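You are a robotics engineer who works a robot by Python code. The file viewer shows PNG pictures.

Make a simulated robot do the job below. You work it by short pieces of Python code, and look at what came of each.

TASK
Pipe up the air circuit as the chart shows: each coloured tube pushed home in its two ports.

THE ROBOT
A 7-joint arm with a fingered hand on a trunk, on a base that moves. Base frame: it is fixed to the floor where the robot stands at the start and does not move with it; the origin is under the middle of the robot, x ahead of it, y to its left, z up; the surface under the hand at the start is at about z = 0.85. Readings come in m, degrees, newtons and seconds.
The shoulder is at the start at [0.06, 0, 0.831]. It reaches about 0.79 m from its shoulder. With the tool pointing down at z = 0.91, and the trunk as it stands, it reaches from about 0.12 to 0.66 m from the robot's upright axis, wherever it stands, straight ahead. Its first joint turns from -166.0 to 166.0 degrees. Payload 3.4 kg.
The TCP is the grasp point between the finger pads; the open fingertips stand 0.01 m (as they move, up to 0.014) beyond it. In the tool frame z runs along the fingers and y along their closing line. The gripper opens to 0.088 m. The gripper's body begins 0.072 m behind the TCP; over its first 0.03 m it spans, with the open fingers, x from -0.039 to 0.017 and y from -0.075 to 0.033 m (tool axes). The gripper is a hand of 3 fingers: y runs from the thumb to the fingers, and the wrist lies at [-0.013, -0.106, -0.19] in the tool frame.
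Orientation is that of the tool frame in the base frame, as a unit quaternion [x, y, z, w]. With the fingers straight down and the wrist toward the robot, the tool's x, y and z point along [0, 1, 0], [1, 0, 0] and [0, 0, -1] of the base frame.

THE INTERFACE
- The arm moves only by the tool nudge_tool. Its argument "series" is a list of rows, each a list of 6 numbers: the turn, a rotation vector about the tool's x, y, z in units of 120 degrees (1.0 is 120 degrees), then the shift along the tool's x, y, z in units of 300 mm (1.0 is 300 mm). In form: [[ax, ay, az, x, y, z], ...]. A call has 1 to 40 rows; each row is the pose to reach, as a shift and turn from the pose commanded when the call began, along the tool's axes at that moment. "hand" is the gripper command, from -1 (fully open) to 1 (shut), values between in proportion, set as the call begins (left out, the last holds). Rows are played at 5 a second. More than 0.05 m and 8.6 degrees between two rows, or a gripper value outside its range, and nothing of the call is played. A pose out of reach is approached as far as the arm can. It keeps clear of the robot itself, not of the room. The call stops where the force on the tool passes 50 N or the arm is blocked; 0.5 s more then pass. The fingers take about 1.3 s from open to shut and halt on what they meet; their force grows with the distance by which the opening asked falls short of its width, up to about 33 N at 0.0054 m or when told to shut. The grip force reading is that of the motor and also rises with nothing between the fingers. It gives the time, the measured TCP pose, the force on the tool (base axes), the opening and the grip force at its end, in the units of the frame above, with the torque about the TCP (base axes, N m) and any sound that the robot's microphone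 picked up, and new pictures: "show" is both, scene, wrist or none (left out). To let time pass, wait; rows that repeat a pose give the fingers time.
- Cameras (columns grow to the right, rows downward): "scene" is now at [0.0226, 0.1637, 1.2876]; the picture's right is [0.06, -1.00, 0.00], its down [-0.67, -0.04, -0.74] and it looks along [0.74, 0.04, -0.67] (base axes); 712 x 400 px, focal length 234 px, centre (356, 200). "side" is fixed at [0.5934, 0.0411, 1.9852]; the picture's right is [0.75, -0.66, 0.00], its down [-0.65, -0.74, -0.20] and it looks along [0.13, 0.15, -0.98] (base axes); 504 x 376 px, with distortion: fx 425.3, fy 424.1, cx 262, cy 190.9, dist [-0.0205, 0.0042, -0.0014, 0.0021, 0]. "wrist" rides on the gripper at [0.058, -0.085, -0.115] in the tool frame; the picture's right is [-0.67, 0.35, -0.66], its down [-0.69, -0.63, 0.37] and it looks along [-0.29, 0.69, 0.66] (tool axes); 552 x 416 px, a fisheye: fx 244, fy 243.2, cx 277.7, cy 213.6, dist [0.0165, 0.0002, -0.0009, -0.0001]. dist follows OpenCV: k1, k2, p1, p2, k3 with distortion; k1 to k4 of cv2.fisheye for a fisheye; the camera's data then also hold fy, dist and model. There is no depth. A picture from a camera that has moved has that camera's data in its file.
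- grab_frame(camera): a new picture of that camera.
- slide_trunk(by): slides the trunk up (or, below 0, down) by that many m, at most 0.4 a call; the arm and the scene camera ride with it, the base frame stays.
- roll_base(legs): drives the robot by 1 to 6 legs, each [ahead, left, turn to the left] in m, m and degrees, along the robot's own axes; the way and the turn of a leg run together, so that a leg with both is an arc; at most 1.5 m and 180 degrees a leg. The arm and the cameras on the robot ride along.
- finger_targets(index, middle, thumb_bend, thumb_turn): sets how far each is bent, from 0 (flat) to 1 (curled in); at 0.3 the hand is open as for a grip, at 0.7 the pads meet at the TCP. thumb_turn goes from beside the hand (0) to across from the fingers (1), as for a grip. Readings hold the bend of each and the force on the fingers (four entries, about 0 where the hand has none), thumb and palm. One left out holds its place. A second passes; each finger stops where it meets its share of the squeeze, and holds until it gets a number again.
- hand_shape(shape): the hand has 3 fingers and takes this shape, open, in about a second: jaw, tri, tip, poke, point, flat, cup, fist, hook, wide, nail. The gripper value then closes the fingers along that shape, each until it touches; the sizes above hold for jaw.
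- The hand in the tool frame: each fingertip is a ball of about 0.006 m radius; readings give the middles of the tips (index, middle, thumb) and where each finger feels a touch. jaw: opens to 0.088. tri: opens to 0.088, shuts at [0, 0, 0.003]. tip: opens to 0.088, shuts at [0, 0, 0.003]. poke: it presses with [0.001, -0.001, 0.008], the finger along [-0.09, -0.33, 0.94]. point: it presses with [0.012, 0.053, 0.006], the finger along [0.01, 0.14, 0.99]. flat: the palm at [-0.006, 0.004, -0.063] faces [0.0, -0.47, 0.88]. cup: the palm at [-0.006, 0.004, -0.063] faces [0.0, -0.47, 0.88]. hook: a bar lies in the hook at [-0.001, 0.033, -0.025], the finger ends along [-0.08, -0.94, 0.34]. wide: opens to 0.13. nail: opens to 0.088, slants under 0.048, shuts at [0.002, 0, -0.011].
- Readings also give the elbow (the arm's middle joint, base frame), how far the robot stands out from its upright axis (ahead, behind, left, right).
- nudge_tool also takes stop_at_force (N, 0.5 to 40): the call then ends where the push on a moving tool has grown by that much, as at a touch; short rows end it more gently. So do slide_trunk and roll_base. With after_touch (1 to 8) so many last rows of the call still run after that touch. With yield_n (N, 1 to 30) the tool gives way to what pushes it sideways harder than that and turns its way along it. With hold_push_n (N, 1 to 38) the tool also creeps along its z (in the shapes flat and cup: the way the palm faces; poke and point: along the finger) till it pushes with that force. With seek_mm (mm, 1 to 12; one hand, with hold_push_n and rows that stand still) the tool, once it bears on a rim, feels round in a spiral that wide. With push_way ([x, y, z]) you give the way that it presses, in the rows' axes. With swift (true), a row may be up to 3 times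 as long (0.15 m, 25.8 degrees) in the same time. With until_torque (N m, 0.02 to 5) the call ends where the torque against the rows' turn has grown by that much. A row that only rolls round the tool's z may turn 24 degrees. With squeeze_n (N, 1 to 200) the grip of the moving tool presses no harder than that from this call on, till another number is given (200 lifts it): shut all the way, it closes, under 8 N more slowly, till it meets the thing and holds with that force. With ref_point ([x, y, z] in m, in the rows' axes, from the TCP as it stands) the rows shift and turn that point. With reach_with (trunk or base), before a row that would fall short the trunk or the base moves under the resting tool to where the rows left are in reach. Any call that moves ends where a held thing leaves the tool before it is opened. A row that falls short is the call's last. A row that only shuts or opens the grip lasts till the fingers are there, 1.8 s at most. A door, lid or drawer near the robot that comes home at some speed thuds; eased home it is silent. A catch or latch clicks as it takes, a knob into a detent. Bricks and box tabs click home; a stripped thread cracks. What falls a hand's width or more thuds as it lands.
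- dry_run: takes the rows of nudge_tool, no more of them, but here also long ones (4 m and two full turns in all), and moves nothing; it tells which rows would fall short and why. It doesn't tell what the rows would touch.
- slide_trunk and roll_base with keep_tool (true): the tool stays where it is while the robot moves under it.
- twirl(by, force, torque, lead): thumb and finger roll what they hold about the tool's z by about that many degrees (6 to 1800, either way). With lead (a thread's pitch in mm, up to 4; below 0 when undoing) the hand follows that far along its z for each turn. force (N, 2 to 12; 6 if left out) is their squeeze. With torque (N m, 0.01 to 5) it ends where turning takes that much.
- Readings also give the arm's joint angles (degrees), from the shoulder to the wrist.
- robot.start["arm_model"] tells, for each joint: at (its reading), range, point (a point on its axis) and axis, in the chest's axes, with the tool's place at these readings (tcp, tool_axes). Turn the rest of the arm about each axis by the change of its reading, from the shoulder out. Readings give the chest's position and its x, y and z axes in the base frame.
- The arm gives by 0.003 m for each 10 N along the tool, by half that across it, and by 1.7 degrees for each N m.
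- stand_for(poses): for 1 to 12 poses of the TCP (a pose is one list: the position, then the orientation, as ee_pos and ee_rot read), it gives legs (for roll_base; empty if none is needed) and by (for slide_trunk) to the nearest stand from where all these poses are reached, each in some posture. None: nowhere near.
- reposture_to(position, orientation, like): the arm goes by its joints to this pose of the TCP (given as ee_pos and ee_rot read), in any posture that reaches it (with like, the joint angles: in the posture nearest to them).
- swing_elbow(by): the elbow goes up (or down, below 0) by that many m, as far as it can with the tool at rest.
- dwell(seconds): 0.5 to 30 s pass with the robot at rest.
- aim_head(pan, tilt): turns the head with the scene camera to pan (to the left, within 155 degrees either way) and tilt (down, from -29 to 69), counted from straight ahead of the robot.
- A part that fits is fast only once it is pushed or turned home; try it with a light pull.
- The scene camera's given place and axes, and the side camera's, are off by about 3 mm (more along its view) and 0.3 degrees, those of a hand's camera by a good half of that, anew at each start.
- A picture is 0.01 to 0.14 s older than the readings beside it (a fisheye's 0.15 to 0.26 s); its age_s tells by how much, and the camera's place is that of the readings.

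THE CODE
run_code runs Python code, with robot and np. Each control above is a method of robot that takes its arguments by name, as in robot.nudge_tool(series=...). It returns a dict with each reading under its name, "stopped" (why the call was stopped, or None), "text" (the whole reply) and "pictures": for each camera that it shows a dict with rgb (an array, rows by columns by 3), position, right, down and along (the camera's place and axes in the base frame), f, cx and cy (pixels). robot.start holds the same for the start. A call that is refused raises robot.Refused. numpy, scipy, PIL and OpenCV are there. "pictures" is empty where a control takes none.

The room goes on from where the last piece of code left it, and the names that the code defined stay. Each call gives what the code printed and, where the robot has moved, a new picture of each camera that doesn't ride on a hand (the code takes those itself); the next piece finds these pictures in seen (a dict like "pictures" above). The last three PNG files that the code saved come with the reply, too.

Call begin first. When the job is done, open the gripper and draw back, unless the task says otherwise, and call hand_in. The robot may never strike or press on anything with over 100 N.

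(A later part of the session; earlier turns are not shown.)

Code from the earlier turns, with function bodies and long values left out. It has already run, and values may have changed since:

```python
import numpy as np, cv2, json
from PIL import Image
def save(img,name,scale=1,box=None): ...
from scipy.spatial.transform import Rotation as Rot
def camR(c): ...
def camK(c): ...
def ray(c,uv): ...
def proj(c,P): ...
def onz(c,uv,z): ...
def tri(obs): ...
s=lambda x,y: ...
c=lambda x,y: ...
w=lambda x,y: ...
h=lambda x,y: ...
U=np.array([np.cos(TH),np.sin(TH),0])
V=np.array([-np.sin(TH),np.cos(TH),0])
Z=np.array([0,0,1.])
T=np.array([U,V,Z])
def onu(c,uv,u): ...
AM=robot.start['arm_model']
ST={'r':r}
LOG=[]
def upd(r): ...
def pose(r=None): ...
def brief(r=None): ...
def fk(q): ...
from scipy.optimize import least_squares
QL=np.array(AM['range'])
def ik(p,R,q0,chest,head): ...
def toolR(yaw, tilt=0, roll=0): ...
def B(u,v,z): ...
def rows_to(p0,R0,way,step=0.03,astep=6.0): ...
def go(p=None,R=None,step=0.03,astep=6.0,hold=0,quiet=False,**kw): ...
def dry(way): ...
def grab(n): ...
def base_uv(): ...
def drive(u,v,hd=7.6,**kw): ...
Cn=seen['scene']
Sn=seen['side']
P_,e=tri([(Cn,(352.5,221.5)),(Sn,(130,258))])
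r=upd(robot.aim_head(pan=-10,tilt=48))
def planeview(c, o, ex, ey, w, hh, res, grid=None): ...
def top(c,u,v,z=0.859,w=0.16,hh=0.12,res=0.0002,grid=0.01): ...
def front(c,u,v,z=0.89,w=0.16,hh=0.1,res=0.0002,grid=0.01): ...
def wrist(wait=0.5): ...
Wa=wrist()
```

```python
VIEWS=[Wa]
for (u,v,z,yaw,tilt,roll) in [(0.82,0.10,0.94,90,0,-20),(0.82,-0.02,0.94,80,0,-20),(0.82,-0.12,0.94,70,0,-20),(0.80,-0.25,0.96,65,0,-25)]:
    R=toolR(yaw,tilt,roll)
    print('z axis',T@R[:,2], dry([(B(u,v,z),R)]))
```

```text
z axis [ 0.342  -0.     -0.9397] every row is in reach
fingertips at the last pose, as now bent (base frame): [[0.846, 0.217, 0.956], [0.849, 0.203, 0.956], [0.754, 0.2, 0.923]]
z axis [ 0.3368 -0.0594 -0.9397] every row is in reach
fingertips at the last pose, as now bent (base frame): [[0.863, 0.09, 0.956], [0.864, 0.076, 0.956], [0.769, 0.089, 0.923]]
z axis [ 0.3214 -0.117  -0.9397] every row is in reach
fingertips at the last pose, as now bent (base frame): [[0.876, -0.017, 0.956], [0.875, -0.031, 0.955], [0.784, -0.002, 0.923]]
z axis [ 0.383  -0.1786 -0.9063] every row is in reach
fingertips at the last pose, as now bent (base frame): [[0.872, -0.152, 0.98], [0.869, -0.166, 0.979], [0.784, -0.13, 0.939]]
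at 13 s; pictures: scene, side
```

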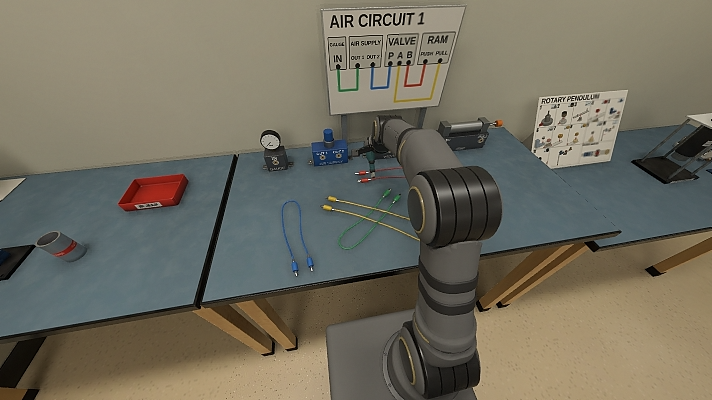

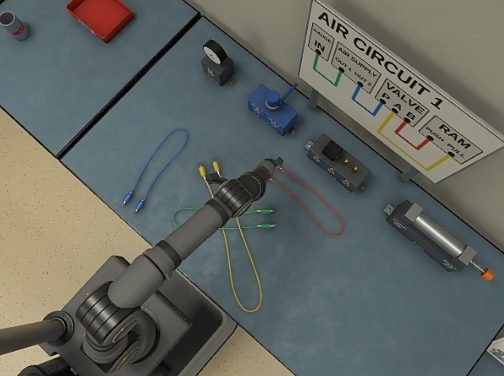

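```python
for i,(u,v,z,yaw,tilt,roll) in enumerate([(0.83,0.12,0.94,90,0,-20),(0.83,-0.02,0.94,85,0,-20),(0.83,-0.10,0.94,75,0,-20),(0.81,-0.22,0.96,65,0,-25)]):
    go(B(u,v,z),toolR(yaw,tilt,roll),hand=0.3)
    VIEWS.append(wrist())
print(ST['r']['text'])
save(VIEWS[-2]['rgb'],'a.png',2);save(VIEWS[-1]['rgb'],'b.png',2)
save(np.vstack([front(VIEWS[i],0.925,v,w=0.4,hh=0.1,res=0.00033) for i,v in [(1,0.25),(2,0.1),(3,0),(4,-0.2)]]),'c.png')
```

```text
t 14.2 uvz [0.8286 0.1186 0.9413] F [-0.5 -0.   0.9] M [ 0.01  0.05 -0.01] w 0.03 gf 0.0 q [9.3, 20.1, 7.8, 100.9, 12.7, 2.1, -15.9] stop None
   extra {"joints allow a turn about the tool's z of": [0.0, 0.0]}
   err mm [-1.4 -1.4  1.3] deg 0.27
t 16.3 uvz [ 0.8305 -0.021   0.9421] F [-0.1  0.3  1. ] M [ 0.05 -0.02 -0.01] w 0.0306 gf 0.1 q [44.6, 28.3, 31.8, 93.5, 10.0, 6.6, -28.0] stop None
   extra {"joints allow a turn about the tool's z of": [10.0, -80.0]}
   err mm [ 0.5 -1.   2.1] deg 0.07
t 18.0 uvz [ 0.831  -0.098   0.9392] F [ 0.1  0.2 -0.3] M [ 0.03 -0.03  0.02] w 0.0306 gf 0.0 q [39.4, 31.2, 18.9, 86.3, 9.6, 8.0, -22.2] stop None
   extra {"joints allow a turn about the tool's z of": [100.0, -70.0]}
   err mm [ 1.   2.  -0.8] deg 0.39
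t 20.1 uvz [ 0.8108 -0.2213  0.9594] F [0.6 0.1 0.8] M [0.   0.01 0.01] w 0.0306 gf 0.1 q [51.2, 37.1, 21.9, 77.0, 10.1, 7.5, -25.5] stop None
   extra {"joints allow a turn about the tool's z of": [90.0, -60.0]}
   err mm [ 0.8 -1.3 -0.6] deg 0.37
time: 20.6
ee_pos: [0.8329, -0.1122, 0.9595]
ee_rot: [0.786, 0.58, 0.128, 0.172]
contact_force: [0.7, -0.6, -1.2]
mean force: [0.06, -0.15, 0.01]
moment: [0.01, 0.03, 0.0]
grip_width: 0.0306
grip_force: 0.0
shape: jaw
bend: [0.56, 0.56, 0.57, 1.0]
finger forces: [0.0, 0.0, 0.0, 0.0, 0.0, 0.1]
fingertips: [[0.005, 0.0212, 0.0029], [-0.0089, 0.0208, 0.0028], [-0.0002, -0.0222, 0.004]]
joint angles: [51.2, 37.1, 21.9, 77.0, 10.1, 7.4, -25.5]
elbow: [0.3815, 0.041, 1.168]
trunk travel left (down, up): [-0.454, 0.136]
robot x, y, heading: [0.1824, 0.1476, 7.6]
stands out: [0.643, 0.256, 0.268, 0.377]
chest position: [0.1816, 0.1476, 0.9803]
chest axes: [[0.9911, 0.1329, 0.0002], [-0.1329, 0.9911, 0.0001], [-0.0002, -0.0001, 1.0]]
head pan, tilt: [-10.1, 48.0]
at 21 s; pictures: scene, side, a.png, b.png, c.png
```

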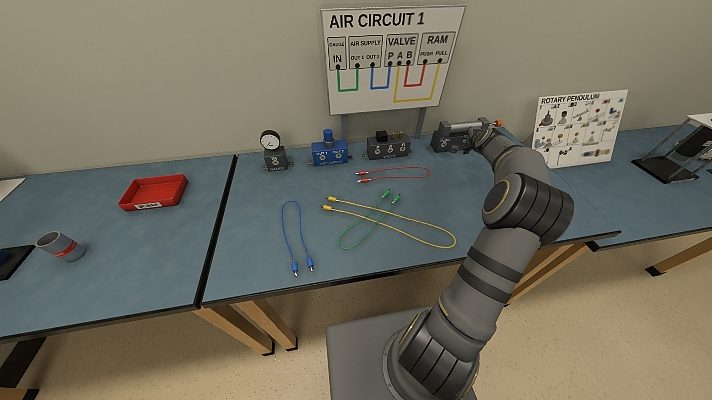

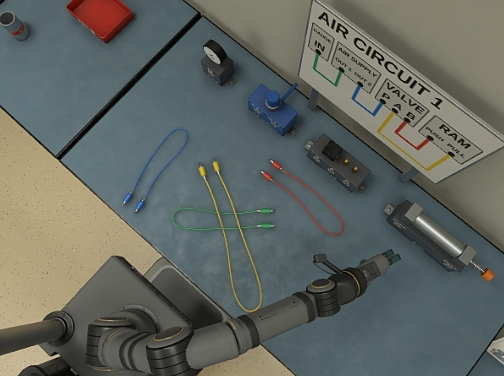

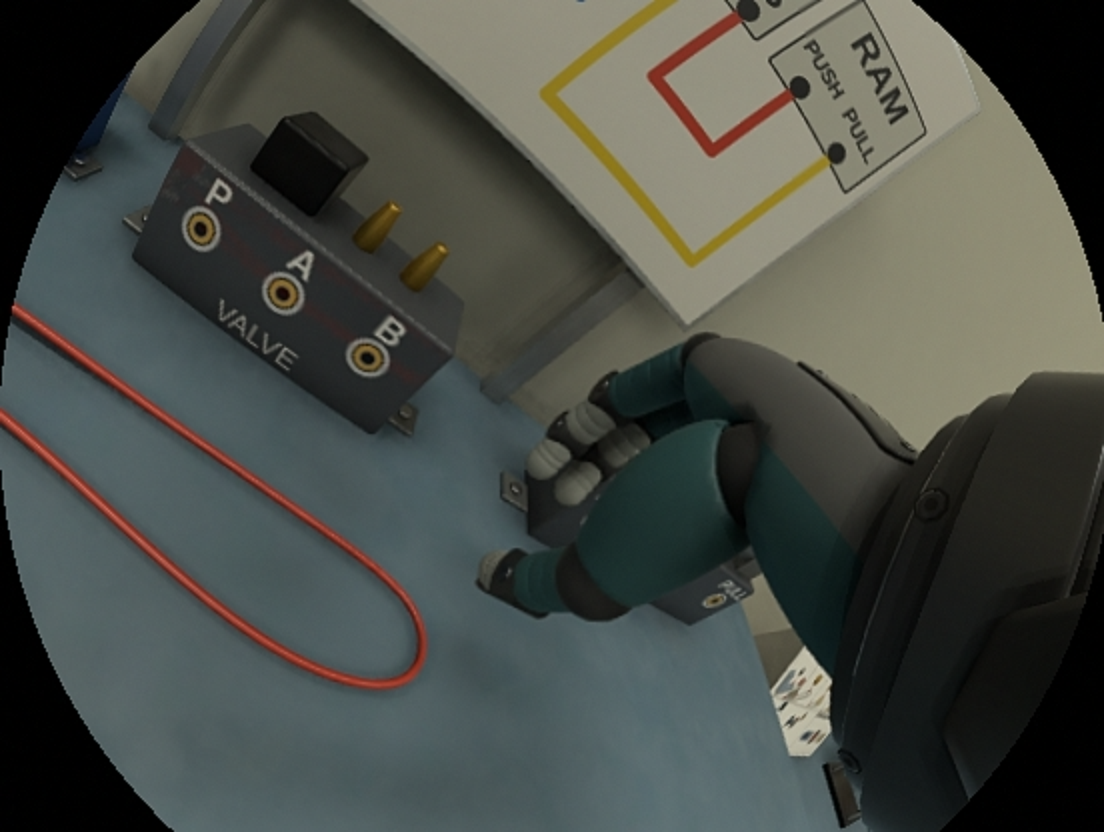

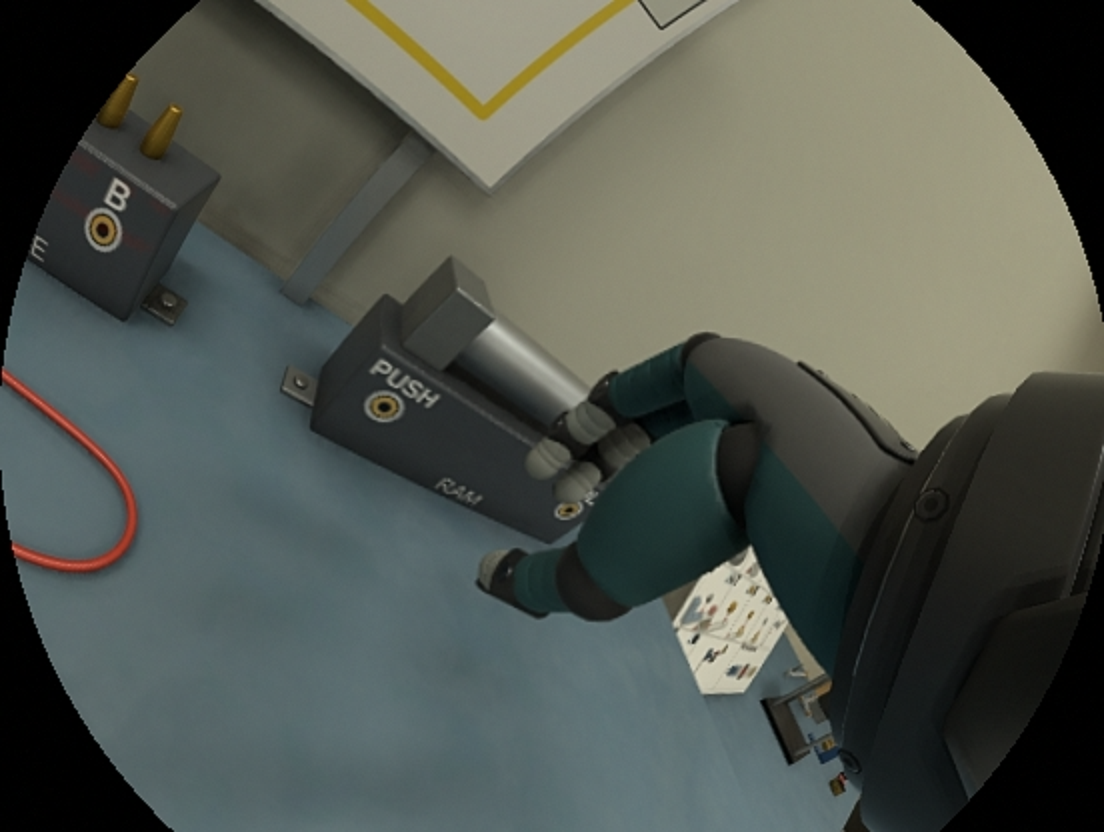

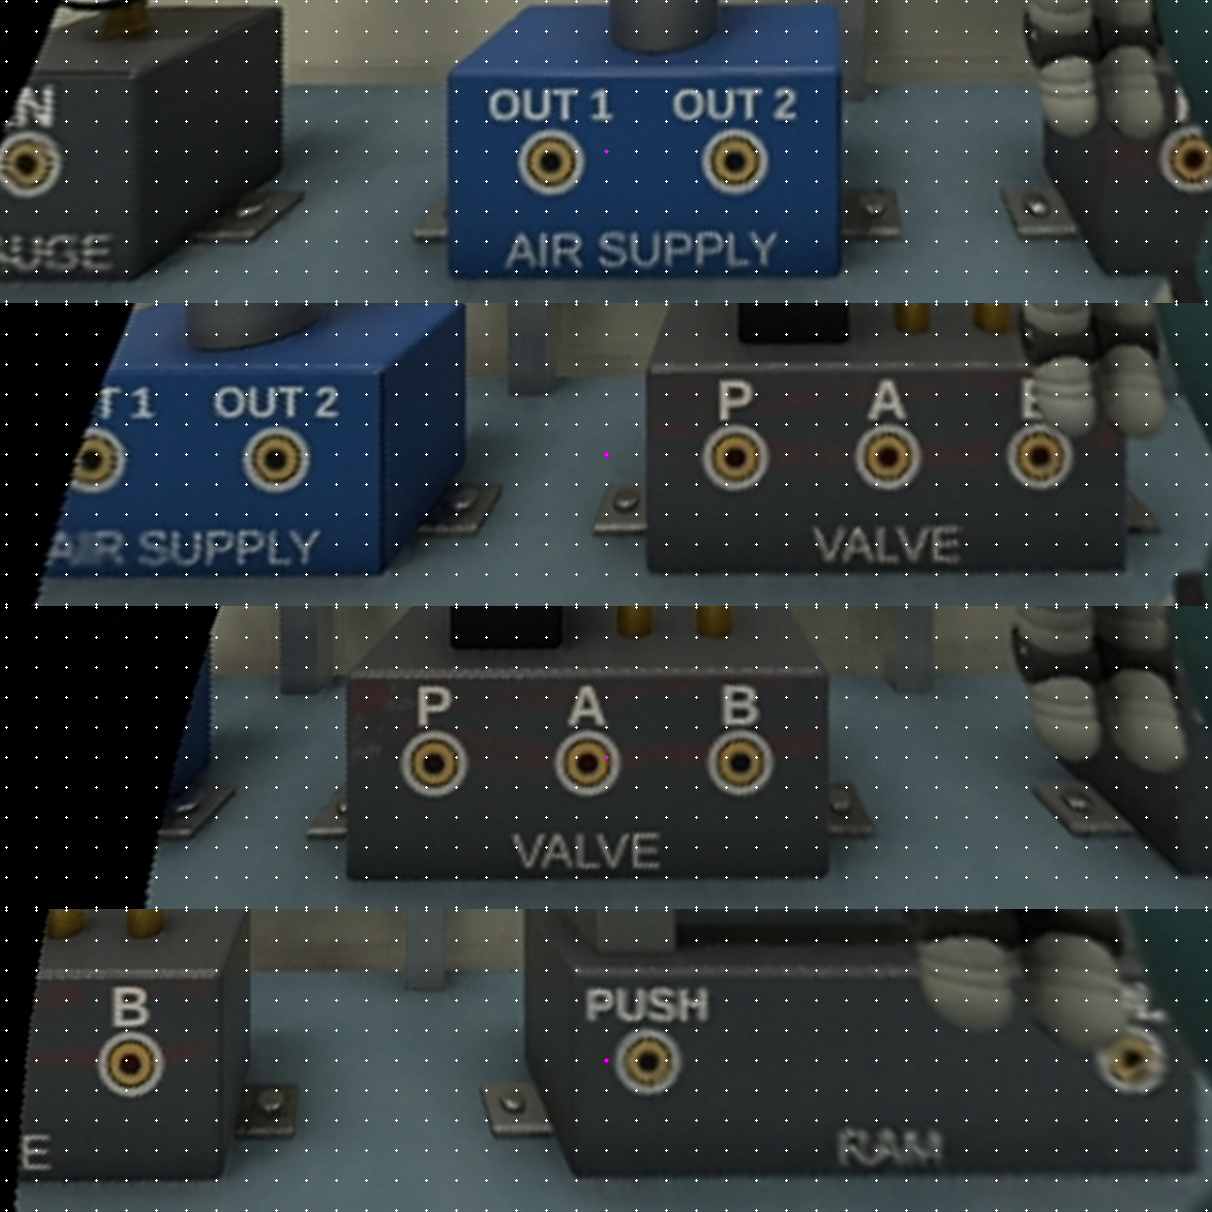

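```python
L=[(0.80,-0.15,0.96,30,20,-10),(0.82,-0.08,0.94,0,30,0),(0.82,0.03,0.92,0,25,0),(0.82,0.16,0.93,0,40,0),(0.78,0.2,0.97,40,20,0)]
print(dry([(B(*l[:3]),toolR(*l[3:])) for l in L]))
for l in L:
    go(B(*l[:3]),toolR(*l[3:]))
    VIEWS.append(wrist())
save(VIEWS[-3]['rgb'],'a.png',2);save(VIEWS[-2]['rgb'],'b.png',2)
save(np.vstack([front(VIEWS[i],0.925,v,w=0.4,hh=0.08,res=0.00033) for i,v in [(5,-0.1),(6,-0.08),(7,0.1),(8,0.2),(9,0.3)]]),'c.png')
```

```text
every row is in reach
fingertips at the last pose, as now bent (base frame): [[0.767, 0.292, 0.969], [0.758, 0.282, 0.964], [0.733, 0.317, 0.967]]
t 22.6 uvz [ 0.7984 -0.1508  0.9603] F [-0.3  0.4 -0.4] M [-0.04  0.02  0.01] w 0.0306 gf 0.1 q [0.1, 31.2, -35.1, 84.8, 14.0, 19.2, 31.4] stop None
   extra {"joints allow a turn about the tool's z of": [60.0, -110.0]}
   err mm [-1.6 -0.8  0.3] deg 0.5
t 25.3 uvz [ 0.821  -0.0772  0.9388] F [-1.2 -0.2 -0.2] M [-0.   -0.01 -0.02] w 0.0306 gf 0.1 q [-27.2, 47.1, -61.5, 80.7, 15.6, 35.1, 79.9] stop None
   extra {"joints allow a turn about the tool's z of": [50.0, -80.0]}
   err mm [ 1.   2.8 -1.2] deg 0.26
t 27.2 uvz [0.8202 0.0292 0.9215] F [ 0.3 -0.1  0.8] M [-0.02 -0.01  0.02] w 0.0306 gf 0.2 q [-42.2, 51.3, -65.7, 81.3, 12.4, 44.5, 90.9] stop None
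   extra {"joints allow a turn about the tool's z of": [60.0, -200.0]}
   err mm [ 0.2 -0.8  1.5] deg 0.35
t 29.3 uvz [0.8204 0.159  0.9257] F [0.6 0.3 0.2] M [-0.02 -0.01  0.04] w 0.0306 gf 0.1 q [-65.6, 59.4, -75.9, 87.9, 14.7, 40.8, 112.7] stop None
   extra {"joints allow a turn about the tool's z of": [100.0, -360.0]}
   err mm [ 0.4 -1.  -4.3] deg 0.34
t 32.0 uvz [0.7807 0.2004 0.9728] F [ 0.4  0.  -0.6] M [ 0.02 -0.05  0.05] w 0.0306 gf 0.0 q [-65.4, 29.2, -65.0, 94.1, 4.1, 37.4, 66.3] stop None
   extra {"joints allow a turn about the tool's z of": [70.0, -30.0]}
   err mm [0.7 0.4 2.8] deg 0.07
at 32 s; pictures: scene, side, a.png, b.png, c.png
```

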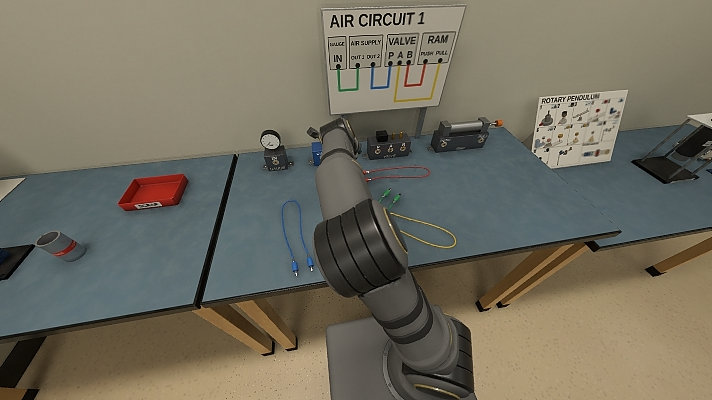

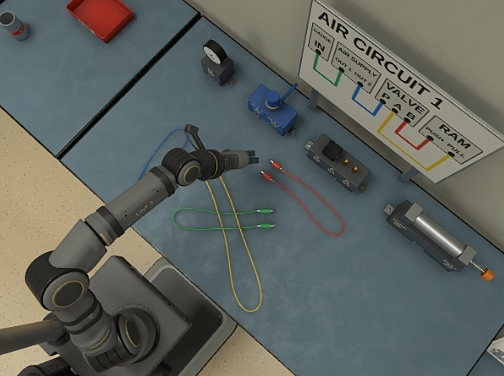

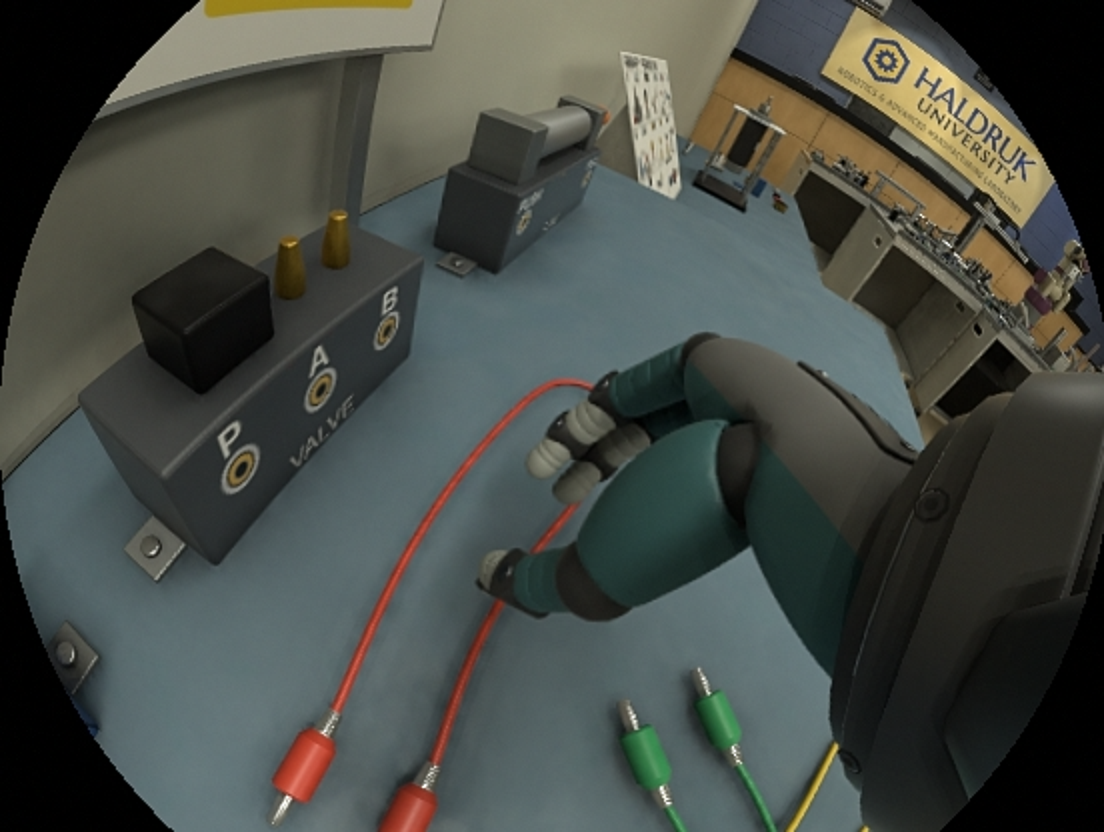

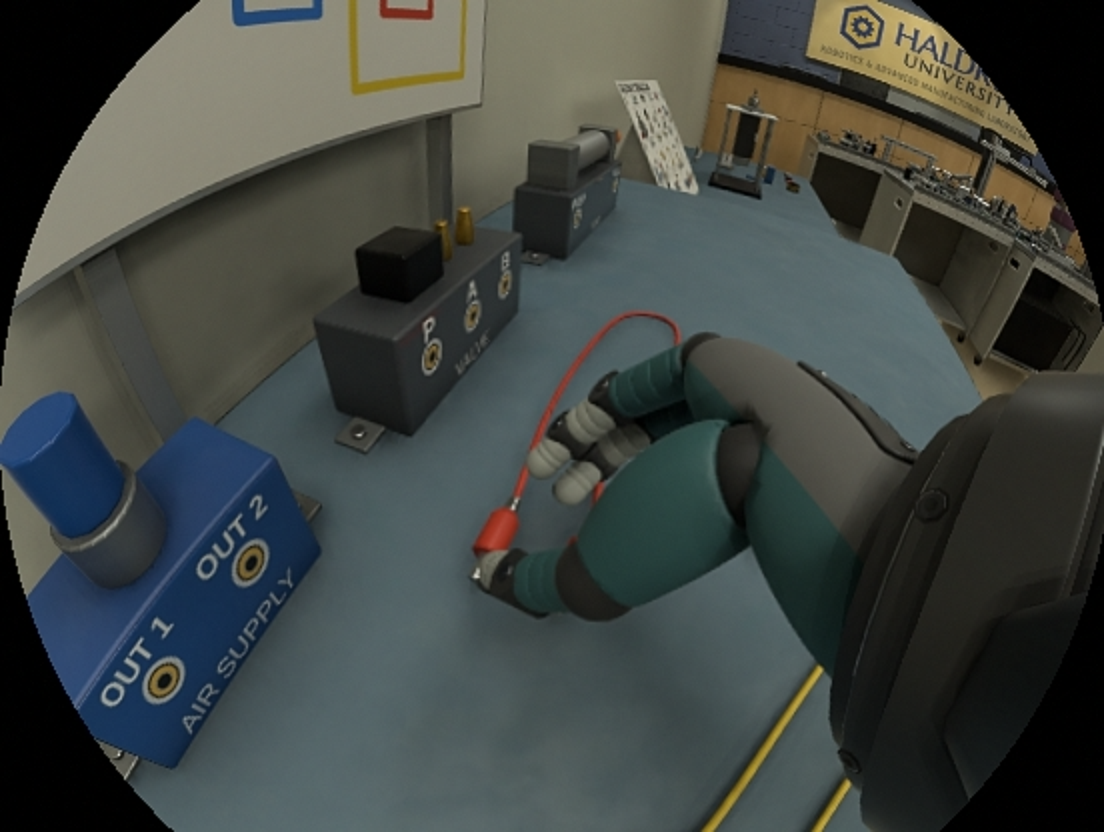

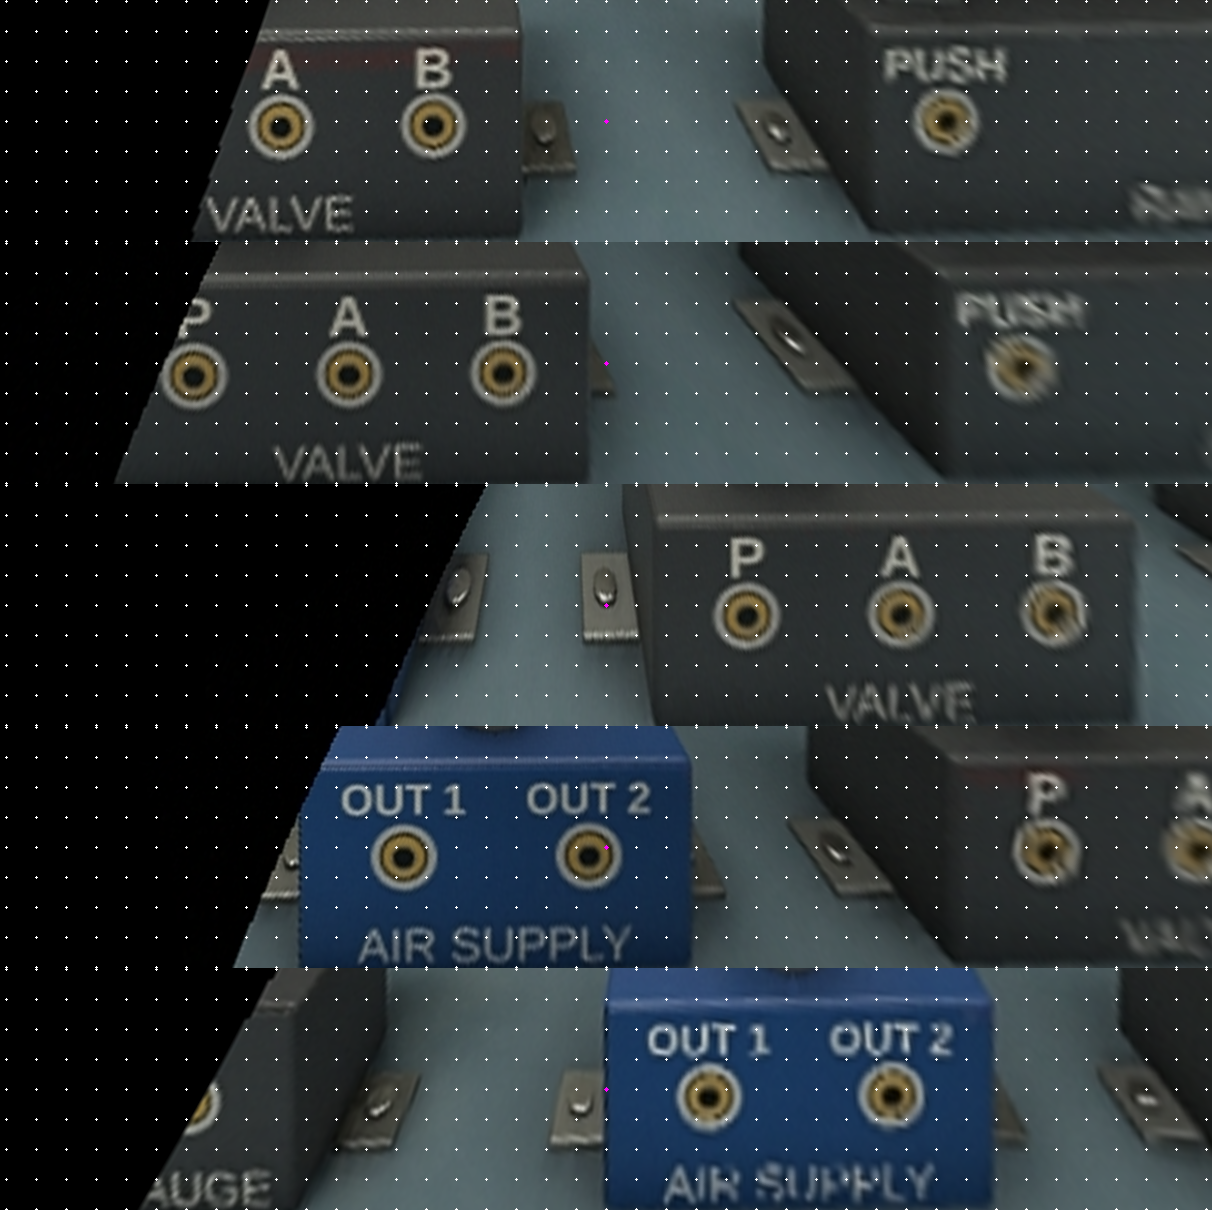

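```python
PORT={'IN':[0.923,0.44,0.889],'O1':[0.923,0.269,0.889],'O2':[0.923,0.208,0.889],'P':[0.923,0.058,0.889],'A':[0.923,0.008,0.889],'B':[0.923,-0.042,0.889],'PUSH':[0.923,-0.212,0.889],'PULL':[0.923,-0.372,0.889]}
def ringtpl(res):
    n=int(0.0125/res); y,x=np.mgrid[-n:n+1,-n:n+1]; r=np.hypot(x,y)*res*1000
    t=np.zeros(r.shape+(3,),np.float32)+np.array([45,50,55])
    t[r<10.6]=(150,150,145);t[r<8.6]=(55,50,45);t[r<7.2]=(150,120,55);t[r<3.6]=(20,20,20)
    return cv2.GaussianBlur(t.astype(np.float32),(0,0),0.0007/res)
def findport(c,p,res=0.0002,win=0.05):
    im=front(c,*p,w=win,hh=win,res=res,grid=None).astype(np.float32)
    t=ringtpl(res)
    m=cv2.matchTemplate(im[...,0],t[...,0],cv2.TM_CCOEFF_NORMED)
    _,sc,_,(x,y)=cv2.minMaxLoc(m)
    n=im.shape[0];k=t.shape[0]//2
    P=B(*p)-V*(x+k-n/2)*res-Z*(y+k-n/2)*res
    return sc,proj(c,P),T@P
OBS=[]
for i,cm in enumerate(VIEWS):
    for k,p in PORT.items():
        uv=proj(cm,B(*p)); d=B(*p)-cm['position']
        if not(5<uv[0]<547 and 5<uv[1]<411) or np.linalg.norm(d)>0.36: continue
        sc,uv,P=findport(cm,p)
        if sc>0.72: OBS.append((i,k,uv)); print(i,k,round(sc,2),P,round(np.linalg.norm(d),2))
for cm in VIEWS[1:]:
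    p,R=cm['pose']; print(R.T@(cm['position']-p), np.degrees(Rot.from_matrix(R.T@camR(cm)).as_rotvec()))
```

```text
0 O1 0.94 [0.923  0.2678 0.8884] 0.3
0 O2 0.95 [0.923  0.2076 0.8886] 0.29
1 O1 0.95 [0.923  0.2674 0.888 ] 0.27
1 O2 0.94 [0.923  0.2074 0.8882] 0.25
1 P 0.8 [0.923  0.0574 0.8888] 0.28
1 B 0.88 [ 0.923  -0.0422  0.889 ] 0.33
2 O2 0.94 [0.923  0.2074 0.8898] 0.29
2 P 0.94 [0.923  0.0574 0.8904] 0.24
2 A 0.92 [0.923  0.0074 0.8906] 0.25
2 B 0.89 [ 0.923  -0.0422  0.8908] 0.26
2 PUSH 0.88 [ 0.923  -0.2104  0.8916] 0.36
3 P 0.92 [0.923  0.0562 0.8894] 0.24
3 A 0.93 [0.923  0.006  0.8896] 0.23
3 B 0.92 [ 0.923  -0.0438  0.8898] 0.23
4 B 0.91 [ 0.923  -0.0438  0.8902] 0.26
4 PUSH 0.93 [ 0.923  -0.2128  0.891 ] 0.26
4 PULL 0.78 [ 0.923  -0.371   0.8918] 0.35
5 A 0.91 [0.923  0.0068 0.8904] 0.25
5 B 0.91 [ 0.923  -0.043   0.8908] 0.24
5 PUSH 0.89 [ 0.923  -0.2102  0.8922] 0.29
6 P 0.9 [0.923  0.0552 0.889 ] 0.22
6 A 0.93 [0.923  0.005  0.8896] 0.21
6 B 0.92 [ 0.923 -0.045  0.89 ] 0.21
6 PUSH 0.84 [ 0.923  -0.213   0.8918] 0.3
7 P 0.93 [0.923  0.0548 0.8896] 0.2
7 A 0.91 [0.923  0.0048 0.8902] 0.22
7 B 0.86 [ 0.923  -0.0448  0.8904] 0.24
8 O1 0.94 [0.923  0.2666 0.8892] 0.21
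8 O2 0.94 [0.923  0.2064 0.8896] 0.21
8 P 0.85 [0.923  0.0574 0.891 ] 0.28
8 A 0.85 [0.923  0.0082 0.8914] 0.32
8 B 0.81 [ 0.923  -0.0402  0.8918] 0.36
9 O1 0.92 [0.923  0.2662 0.8898] 0.28
9 O2 0.91 [0.923  0.2066 0.8904] 0.29
9 P 0.84 [0.923  0.0586 0.8916] 0.35
[ 0.0585 -0.0851 -0.1137] [-41.5439  46.8675 130.6865]
[ 0.0589 -0.0855 -0.1144] [-41.5435  46.8235 130.7401]
[ 0.0561 -0.0847 -0.1147] [-41.5179  46.9679 130.8706]
[ 0.0571 -0.086  -0.1143] [-41.7271  46.8643 130.7574]
[ 0.0591 -0.0856 -0.1132] [-41.7006  46.8109 130.7281]
[ 0.0568 -0.0844 -0.1142] [-41.63    46.8657 130.7017]
[ 0.0565 -0.0838 -0.114 ] [-41.7292  46.8919 130.789 ]
[ 0.0578 -0.0859 -0.115 ] [-41.512   46.8789 130.728 ]
[ 0.0574 -0.084  -0.1139] [-41.4599  46.7149 130.8059]
at 32 s; pictures: none, as the robot has not moved
```

```python
keys=sorted({k for _,k,_ in OBS if k!='PULL'})
def corr(cm,x):
    R=camR(cm); R2=R@Rot.from_rotvec(x[3:6]).as_matrix(); d=dict(cm); d['position']=cm['position']+R@x[:3]
    d['right'],d['down'],d['along']=R2.T; return d
def res(x):
    out=[]
    for i,k,uv in OBS:
        if k not in keys: continue
        j=keys.index(k); out+=list(proj(corr(VIEWS[i],x),B(*x[6+3*j:9+3*j]))-uv)
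    return np.r_[np.array(out)/0.3,x[:3]/0.002,x[3:6]/np.radians(0.2)]
x0=np.r_[np.zeros(6),np.concatenate([PORT[k] for k in keys])]
o=least_squares(res,x0,x_scale=0.001)
print('cam',o.x[:3]*1000,np.degrees(o.x[3:6]),'rms px',np.sqrt(np.mean(o.fun[:-6]**2))*0.3)
cov=np.linalg.inv(o.jac.T@o.jac);sd=np.sqrt(np.diag(cov));print(sd[:3]*1000,np.degrees(sd[3:6]))
for j,k in enumerate(keys): print(k,o.x[6+3*j:9+3*j],sd[6+3*j:9+3*j]*1000)
rr=o.fun[:-6].reshape(-1,2)*0.3
for (i,k,uv),e in zip([ob for ob in OBS if ob[1] in keys],rr): print(i,k,np.round(e,2),end=' | ')
```

```text
cam [-1.4228  1.1274 -0.978 ] [0.0052 0.4761 0.0822] rms px 0.4400644812523898
[0.4284 0.4507 0.3667] [0.0718 0.0739 0.0573]
A [0.9225 0.0058 0.8897] [0.3086 0.1735 0.5053]
B [ 0.9226 -0.0441  0.8896] [0.3053 0.1812 0.4949]
O1 [0.9234 0.2667 0.8879] [0.6547 0.2413 0.7663]
O2 [0.923  0.2065 0.8887] [0.446  0.1805 0.5765]
P [0.9229 0.0558 0.889 ] [0.3004 0.167  0.4962]
PUSH [ 0.9224 -0.2129  0.891 ] [0.5607 0.5007 0.6591]
0 O1 [0.06 0.25] | 0 O2 [-0.01  0.  ] | 1 O1 [ 0.23 -0.37] | 1 O2 [ 0.46 -0.57] | 1 P [ 0.43 -0.28] | 1 B [ 0.35 -0.5 ] | 2 O2 [-0.3   0.45] | 2 P [0.07 1.14] | 2 A [0.03 0.78] | 2 B [-0.11  0.83] | 2 PUSH [-0.34  0.11] | 3 P [ 0.03 -0.39] | 3 A [-0.15 -0.74] | 3 B [-0.19 -0.46] | 4 B [-0.39 -0.28] | 4 PUSH [-0.42 -0.44] | 5 A [ 0.63 -0.14] | 5 B [ 1.03 -0.01] | 5 PUSH [1.15 0.01] | 6 P [-0.33  0.09] | 6 A [-0.24  0.2 ] | 6 B [-0.25  0.12] | 6 PUSH [-0.39  0.07] | 7 P [-0.44  0.1 ] | 7 A [-0.36  0.25] | 7 B [-0.49  0.2 ] | 8 O1 [ 0.56 -0.37] | 8 O2 [ 0.37 -0.37] | 8 P [ 0.36 -0.14] | 8 A [ 0.42 -0.29] | 8 B [ 0.38 -0.23] | 9 O1 [-0.94  0.12] | 9 O2 [-0.71  0.24] | 9 P [-0.26  0.56] |
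at 32 s; pictures: none, as the robot has not moved
```

```python
def res2(x):
    out=[];nv=len(VIEWS)
    vs=[corr(VIEWS[i],x[:6]+x[6+6*i:12+6*i]) for i in range(nv)]
    y=x[6+6*nv:]
    for i,k,uv in OBS:
        if k not in keys: continue
        j=keys.index(k); out+=list(proj(vs[i],B(*y[3*j:3*j+3]))-uv)
    pv=x[6:6+6*nv].reshape(-1,6)
    return np.r_[np.array(out)/0.15,x[:3]/0.002,x[3:6]/np.radians(0.25),(pv[:,:3]/0.0004).ravel(),(pv[:,3:]/np.radians(0.1)).ravel()]
x0=np.r_[np.zeros(6+6*len(VIEWS)),np.concatenate([PORT[k] for k in keys])]
o=least_squares(res2,x0,x_scale=0.001)
cov=np.linalg.inv(o.jac.T@o.jac);sd=np.sqrt(np.diag(cov))
print('cam',o.x[:3]*1000,np.degrees(o.x[3:6]),sd[:3]*1000,np.degrees(sd[3:6]),'cost',2*o.cost,len(o.fun)-len(o.x))
y=o.x[6+6*len(VIEWS):].reshape(-1,3)
for k,p in zip(keys,y): print(k,p)
print(o.x[6:6+6*len(VIEWS)].reshape(-1,6)*[1000,1000,1000,57.3,57.3,57.3])
CAL=o.x[:6].copy()
for k,p in zip(keys,y): PORT[k]=list(p)
PORT['PULL']=[0.9225,-0.373,0.891];PORT['IN']=[0.923,0.4385,0.888]
CAMT=np.mean([cm['pose'][1].T@(cm['position']-cm['pose'][0]) for cm in VIEWS],0)
CAMR=Rot.from_matrix([cm['pose'][1].T@camR(cm) for cm in VIEWS]).mean().as_matrix()
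print(CAMT,CAMR)
for tilt in (15,20):
  for n,(u,v,z,yaw) in {'r2':(0.8465,0.13,0.862,90),'PUSH':(0.912,-0.213,0.893,0),'B':(0.912,-0.044,0.893,0)}.items():
    q,e=ik(B(u,v,z),toolR(yaw,tilt),np.array([-20,50,-20,50,0,50,90.-yaw]),B(0.25,-0.02,0.831+0.22),7.6)
    print(tilt,n,np.round(q),round(e,1))
```

```text
cam [-0.2879  1.1953 -0.6047] [-0.0156  0.1749  0.0823] [0.8243 0.5732 0.9359] [0.0851 0.1173 0.089 ] cost 26.11879778289419 50
A [0.9227 0.0061 0.8893]
B [ 0.9229 -0.0439  0.8893]
O1 [0.9223 0.2664 0.8887]
O2 [0.9223 0.2064 0.8888]
P [0.9226 0.0562 0.8892]
PUSH [ 0.9231 -0.2135  0.8899]
[[ 0.024   0.0031  0.0677 -0.0115  0.0159 -0.0019]
 [ 0.2602 -0.2211 -0.0829  0.0866  0.054  -0.0217]
 [-0.0492  0.3841  0.1412 -0.0409 -0.0545 -0.0511]
 [-0.1833 -0.2915 -0.1358  0.0654 -0.0559  0.0314]
 [-0.1781 -0.0459  0.0165  0.025  -0.0349 -0.0183]
 [ 0.5752 -0.0284 -0.0301 -0.0197  0.1674  0.043 ]
 [-0.1666 -0.0234 -0.1145 -0.039  -0.0652  0.0126]
 [-0.3359  0.1717 -0.1043 -0.0352 -0.0872 -0.0291]
 [ 0.0942 -0.0996  0.5796  0.0407  0.0943  0.0141]
 [-0.052   0.1988 -0.3616 -0.0739 -0.0057  0.0341]]
[ 0.0577 -0.0851 -0.1141] [[-0.6695 -0.6859 -0.285 ]
 [ 0.3486 -0.629   0.6948]
 [-0.6559  0.3658  0.6603]]
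15 r2 [-7. 39.  6. 95. 13.  7.  3.] 0.0
15 PUSH [ -5.  64. -33.  50.  -8.  52.  93.] 0.0
15 B [-23.  64. -34.  50. -10.  63. 108.] 0.0
20 r2 [ 4. 41. 18. 95. 12.  6.  0.] 0.0
20 PUSH [ -8.  61. -35.  59.  -7.  43.  97.] 0.0
20 B [-27.  61. -37.  59. -10.  55. 113.] 0.0
at 32 s; pictures: none, as the robot has not moved
```

```python
for k,v in {'IN':0.4364,'O1':0.2664,'O2':0.2064,'P':0.0562,'A':0.0061,'B':-0.0439,'PUSH':-0.2137,'PULL':-0.3737}.items(): PORT[k]=[0.9226,v,0.8892]
def wrist(wait=0.5):
    if wait: upd(robot.dwell(seconds=wait))
    c0=grab('wrist'); c=corr(c0,CAL); c['raw']={k:v for k,v in c0.items() if k!='rgb'}; c['pose']=pose()
    R=camR(c0)@CAMR.T; c['tool']=(c0['position']-R@CAMT,R); return c
def toolnow():
    c0=grab('wrist'); R=camR(c0)@CAMR.T; p=c0['position']-R@CAMT
    return 0.7*p+0.3*pose()[0],R
def go(p=None,R=None,step=0.03,astep=6.0,hold=1,quiet=False,way=None,**kw):
    p0,R0=toolnow()
    if way is None:
        way=[(p0 if p is None else p,R0 if R is None else R)]
    p,R=way[-1]
    rows=rows_to(p0,R0,way,step,astep)
    rows+= [rows[-1]]*hold
    assert len(rows)<=40,len(rows)
    r=upd(robot.nudge_tool(series=rows,**kw))
    if not quiet:
        brief(r); p1,R1=toolnow(); print('   err mm',np.round(T@(p1-p)*1000,1),'deg',np.round(T@np.degrees(Rot.from_matrix(R1@R.T).as_rotvec()),2))
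    return r
def rel(d,n=1,hold=0,rot=(0,0,0),quiet=False,**kw):
    # shift d (table axes) from the commanded pose, in n rows; rot: rotation vector in table axes, degrees
    p0,R0=toolnow(); dl=R0.T@T.T@np.array(d,float)/0.3; rl=R0.T@T.T@np.array(rot,float)/120
    rows=[[float(x) for x in np.r_[rl,dl]*(i+1)/n] for i in range(n)]; rows+=[rows[-1]]*hold
    r=upd(robot.nudge_tool(series=rows,**kw))
    if not quiet: brief(r)
    return r
upd(robot.slide_trunk(by=0.07))
drive(0.25,-0.02)
print(ST['r']['stands out'])
go(B(0.8465,0.129,0.90),toolR(91,15))
W=wrist(); save(W['rgb'],'a.png',2); save(top(W,0.8465,0.13,0.8575,w=0.1,hh=0.08,res=0.000125),'b.png')
```

```text
t 35.5 uvz [0.8292 0.055  1.0418] F [ 0.2 -0.2  0.3] M [ 0.04 -0.02  0.02] w 0.0306 gf 0.0 q [-65.7, 29.5, -65.6, 94.3, 4.9, 37.2, 65.9] stop None
base (array([ 0.251 , -0.0193]), 7.8)
[0.612, 0.277, 0.276, 0.265]
t 37.8 uvz [0.847  0.1291 0.9011] F [-0.1 -0.8 -0.5] M [-0.05  0.01  0.04] w 0.0306 gf 0.0 q [-11.3, 34.6, 0.1, 93.6, 23.0, 13.8, -5.1] stop None
   extra {"joints allow a turn about the tool's z of": [90.0, -100.0]}
   err mm [-0.2  0.6  0.3] deg [-0.07  0.17 -0.04]
at 38 s; pictures: scene, side, a.png, b.png
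```

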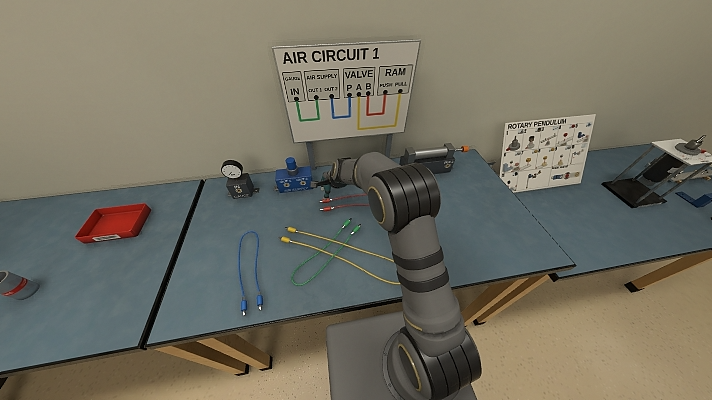

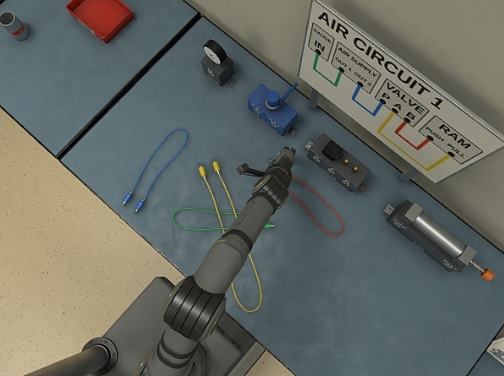

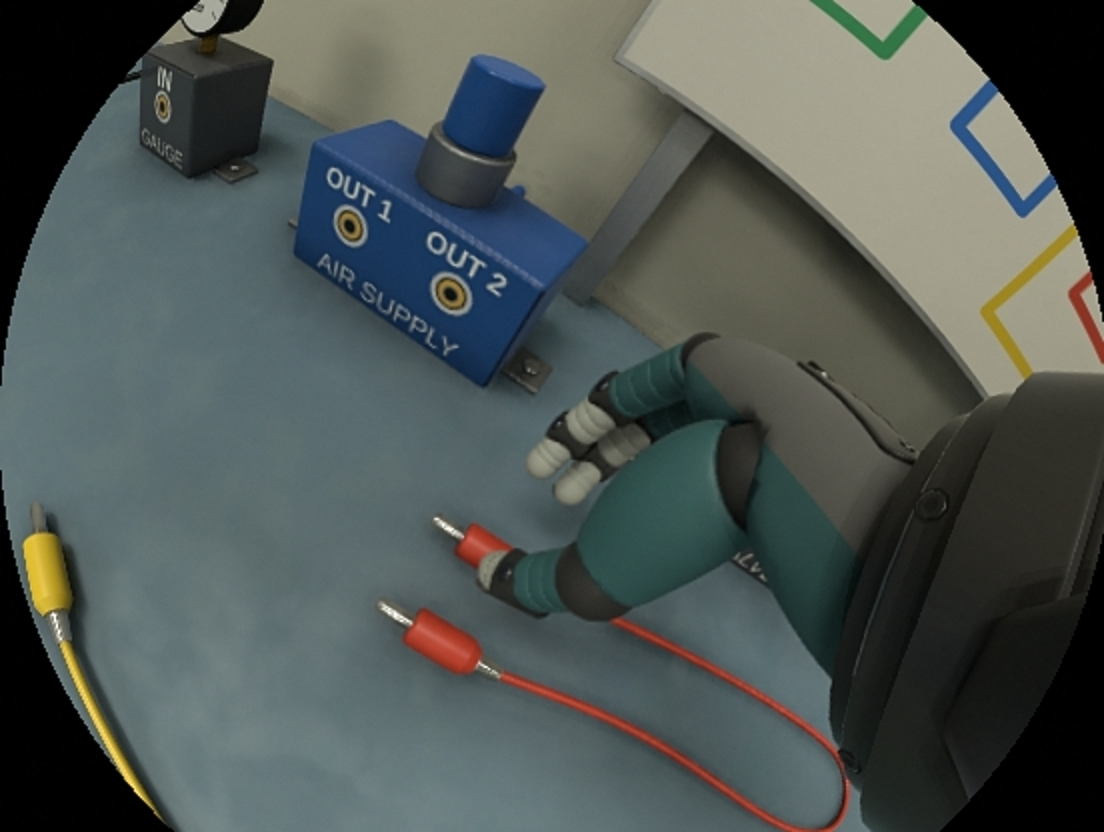

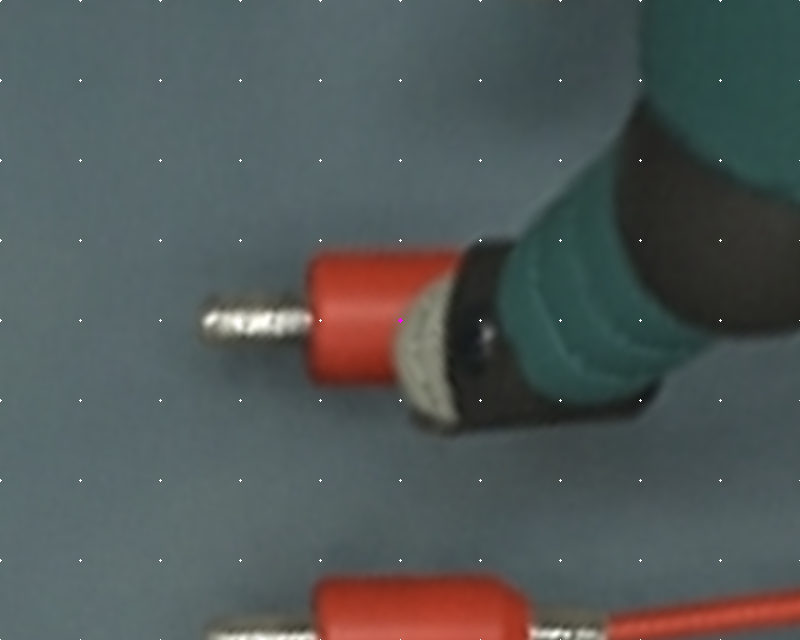

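```python
def colormask(rgb,col):
    f=rgb.astype(np.float32); r,g,b=f[...,0],f[...,1],f[...,2]; s=r+g+b+20
    if col=='red': m=(r-np.maximum(g,b))/s; lo,hi=0.0,0.25
    if col=='yellow': m=(np.minimum(r,g)-b)/s; lo,hi=0.0,0.22
    if col=='green': m=(g-0.5*(r+b))/s; lo,hi=0.04,0.2
    if col=='blue': m=(b-0.5*(r+g))/s; lo,hi=0.09,0.25
    return np.clip((m-lo)/(hi-lo),0,1)
def circ(c,d,s,r,n=32):
    a=np.cross(d,Z if abs(d[2])<0.9 else U);a/=np.linalg.norm(a);b=np.cross(d,a);t=np.linspace(0,2*np.pi,n,endpoint=False)
    return c+d*s+r*(np.cos(t)[:,None]*a+np.sin(t)[:,None]*b)
DIM=dict(L=0.024,r=0.0075,ch=0.001,stem=0.014,rs=0.003)
def barrelpts(c,d,D=None):
    D=D or DIM;L,r,ch=D['L']/2,D['r'],D['ch']
    return np.vstack([circ(c,d,L,r-ch),circ(c,d,L-ch,r),circ(c,d,-L+ch,r),circ(c,d,-L,r-ch)])
from scipy.spatial import ConvexHull
def softhull(p2,XY,wd=1.3):
    eq=ConvexHull(p2).equations; sd=(XY@eq[:,:2].T+eq[:,2]).max(1); return np.clip(0.5-sd/wd,0,1),sd
def dirv(yaw,pitch=0):
    a,b=np.radians([yaw,pitch]); return np.cos(b)*(np.cos(a)*U+np.sin(a)*V)+np.sin(b)*Z
def patch(cm,c,d,col,m=4):
    p2=proj(cm,barrelpts(c,d));x0,y0=np.floor(p2.min(0)-m).astype(int);x1,y1=np.ceil(p2.max(0)+m).astype(int)
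    H,Wd=cm['rgb'].shape[:2];x0=max(x0,0);y0=max(y0,0);x1=min(x1,Wd-1);y1=min(y1,H-1)
    Y,X=np.mgrid[y0:y1+1,x0:x1+1]; return np.c_[X.ravel(),Y.ravel()].astype(float),colormask(cm['rgb'],col)[y0:y1+1,x0:x1+1].ravel()
def overlay(cm,c,d,half=30,sc=8,extra=None,center=None):
    uv=proj(cm,c if center is None else center);x0,y0=(np.round(uv)-half).astype(int)
    im=np.array(Image.fromarray(cm['rgb']).crop((x0,y0,x0+2*half,y0+2*half)).resize((2*half*sc,)*2,Image.BICUBIC))
    f=lambda p:np.round(((np.atleast_2d(p)-[x0,y0]+.5)*sc-.5)*16).astype(np.int32)
    L=DIM['L']/2
    for P in (barrelpts(c,d),np.vstack([circ(c,d,L,DIM['rs']),circ(c,d,L+DIM['stem']-0.001,DIM['rs']),circ(c,d,L+DIM['stem'],DIM['rs']-0.001)])):
        p2=proj(cm,P);cv2.polylines(im,[f(p2[ConvexHull(p2).vertices])],True,(255,255,255),1,cv2.LINE_AA,4)
    for P,col in (extra or []): cv2.polylines(im,[f(proj(cm,P))],True,col,1,cv2.LINE_AA,4)
    return im
VC=[corr(v,CAL) for v in VIEWS]
c0=B(0.8065,0.129,0.8575);d0=dirv(92)
use=[VC[0],VC[1],VC[9],W]
PT=[patch(cm,c0,d0,'red') for cm in use]
def f(x):
    D=dict(DIM,L=x[5]/1000,r=x[6]/1000);P=barrelpts(B(*x[:3]/1000),dirv(x[3],x[4]),D)
    return np.concatenate([softhull(proj(cm,P),XY)[0]-m for cm,(XY,m) in zip(use,PT)])
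o=least_squares(f,[806.5,129,857.5,92,0,24,7.5],diff_step=None,loss='soft_l1',f_scale=0.3);print(o.x)
save(np.hstack([overlay(cm,B(*o.x[:3]/1000),dirv(*o.x[3:5]),half=36,sc=5) for cm in use]),'a.png')
```

```text
[807.3302 128.0789 855.8944  92.6458   4.2614  24.4876   7.5748]
at 38 s; pictures: a.png
```

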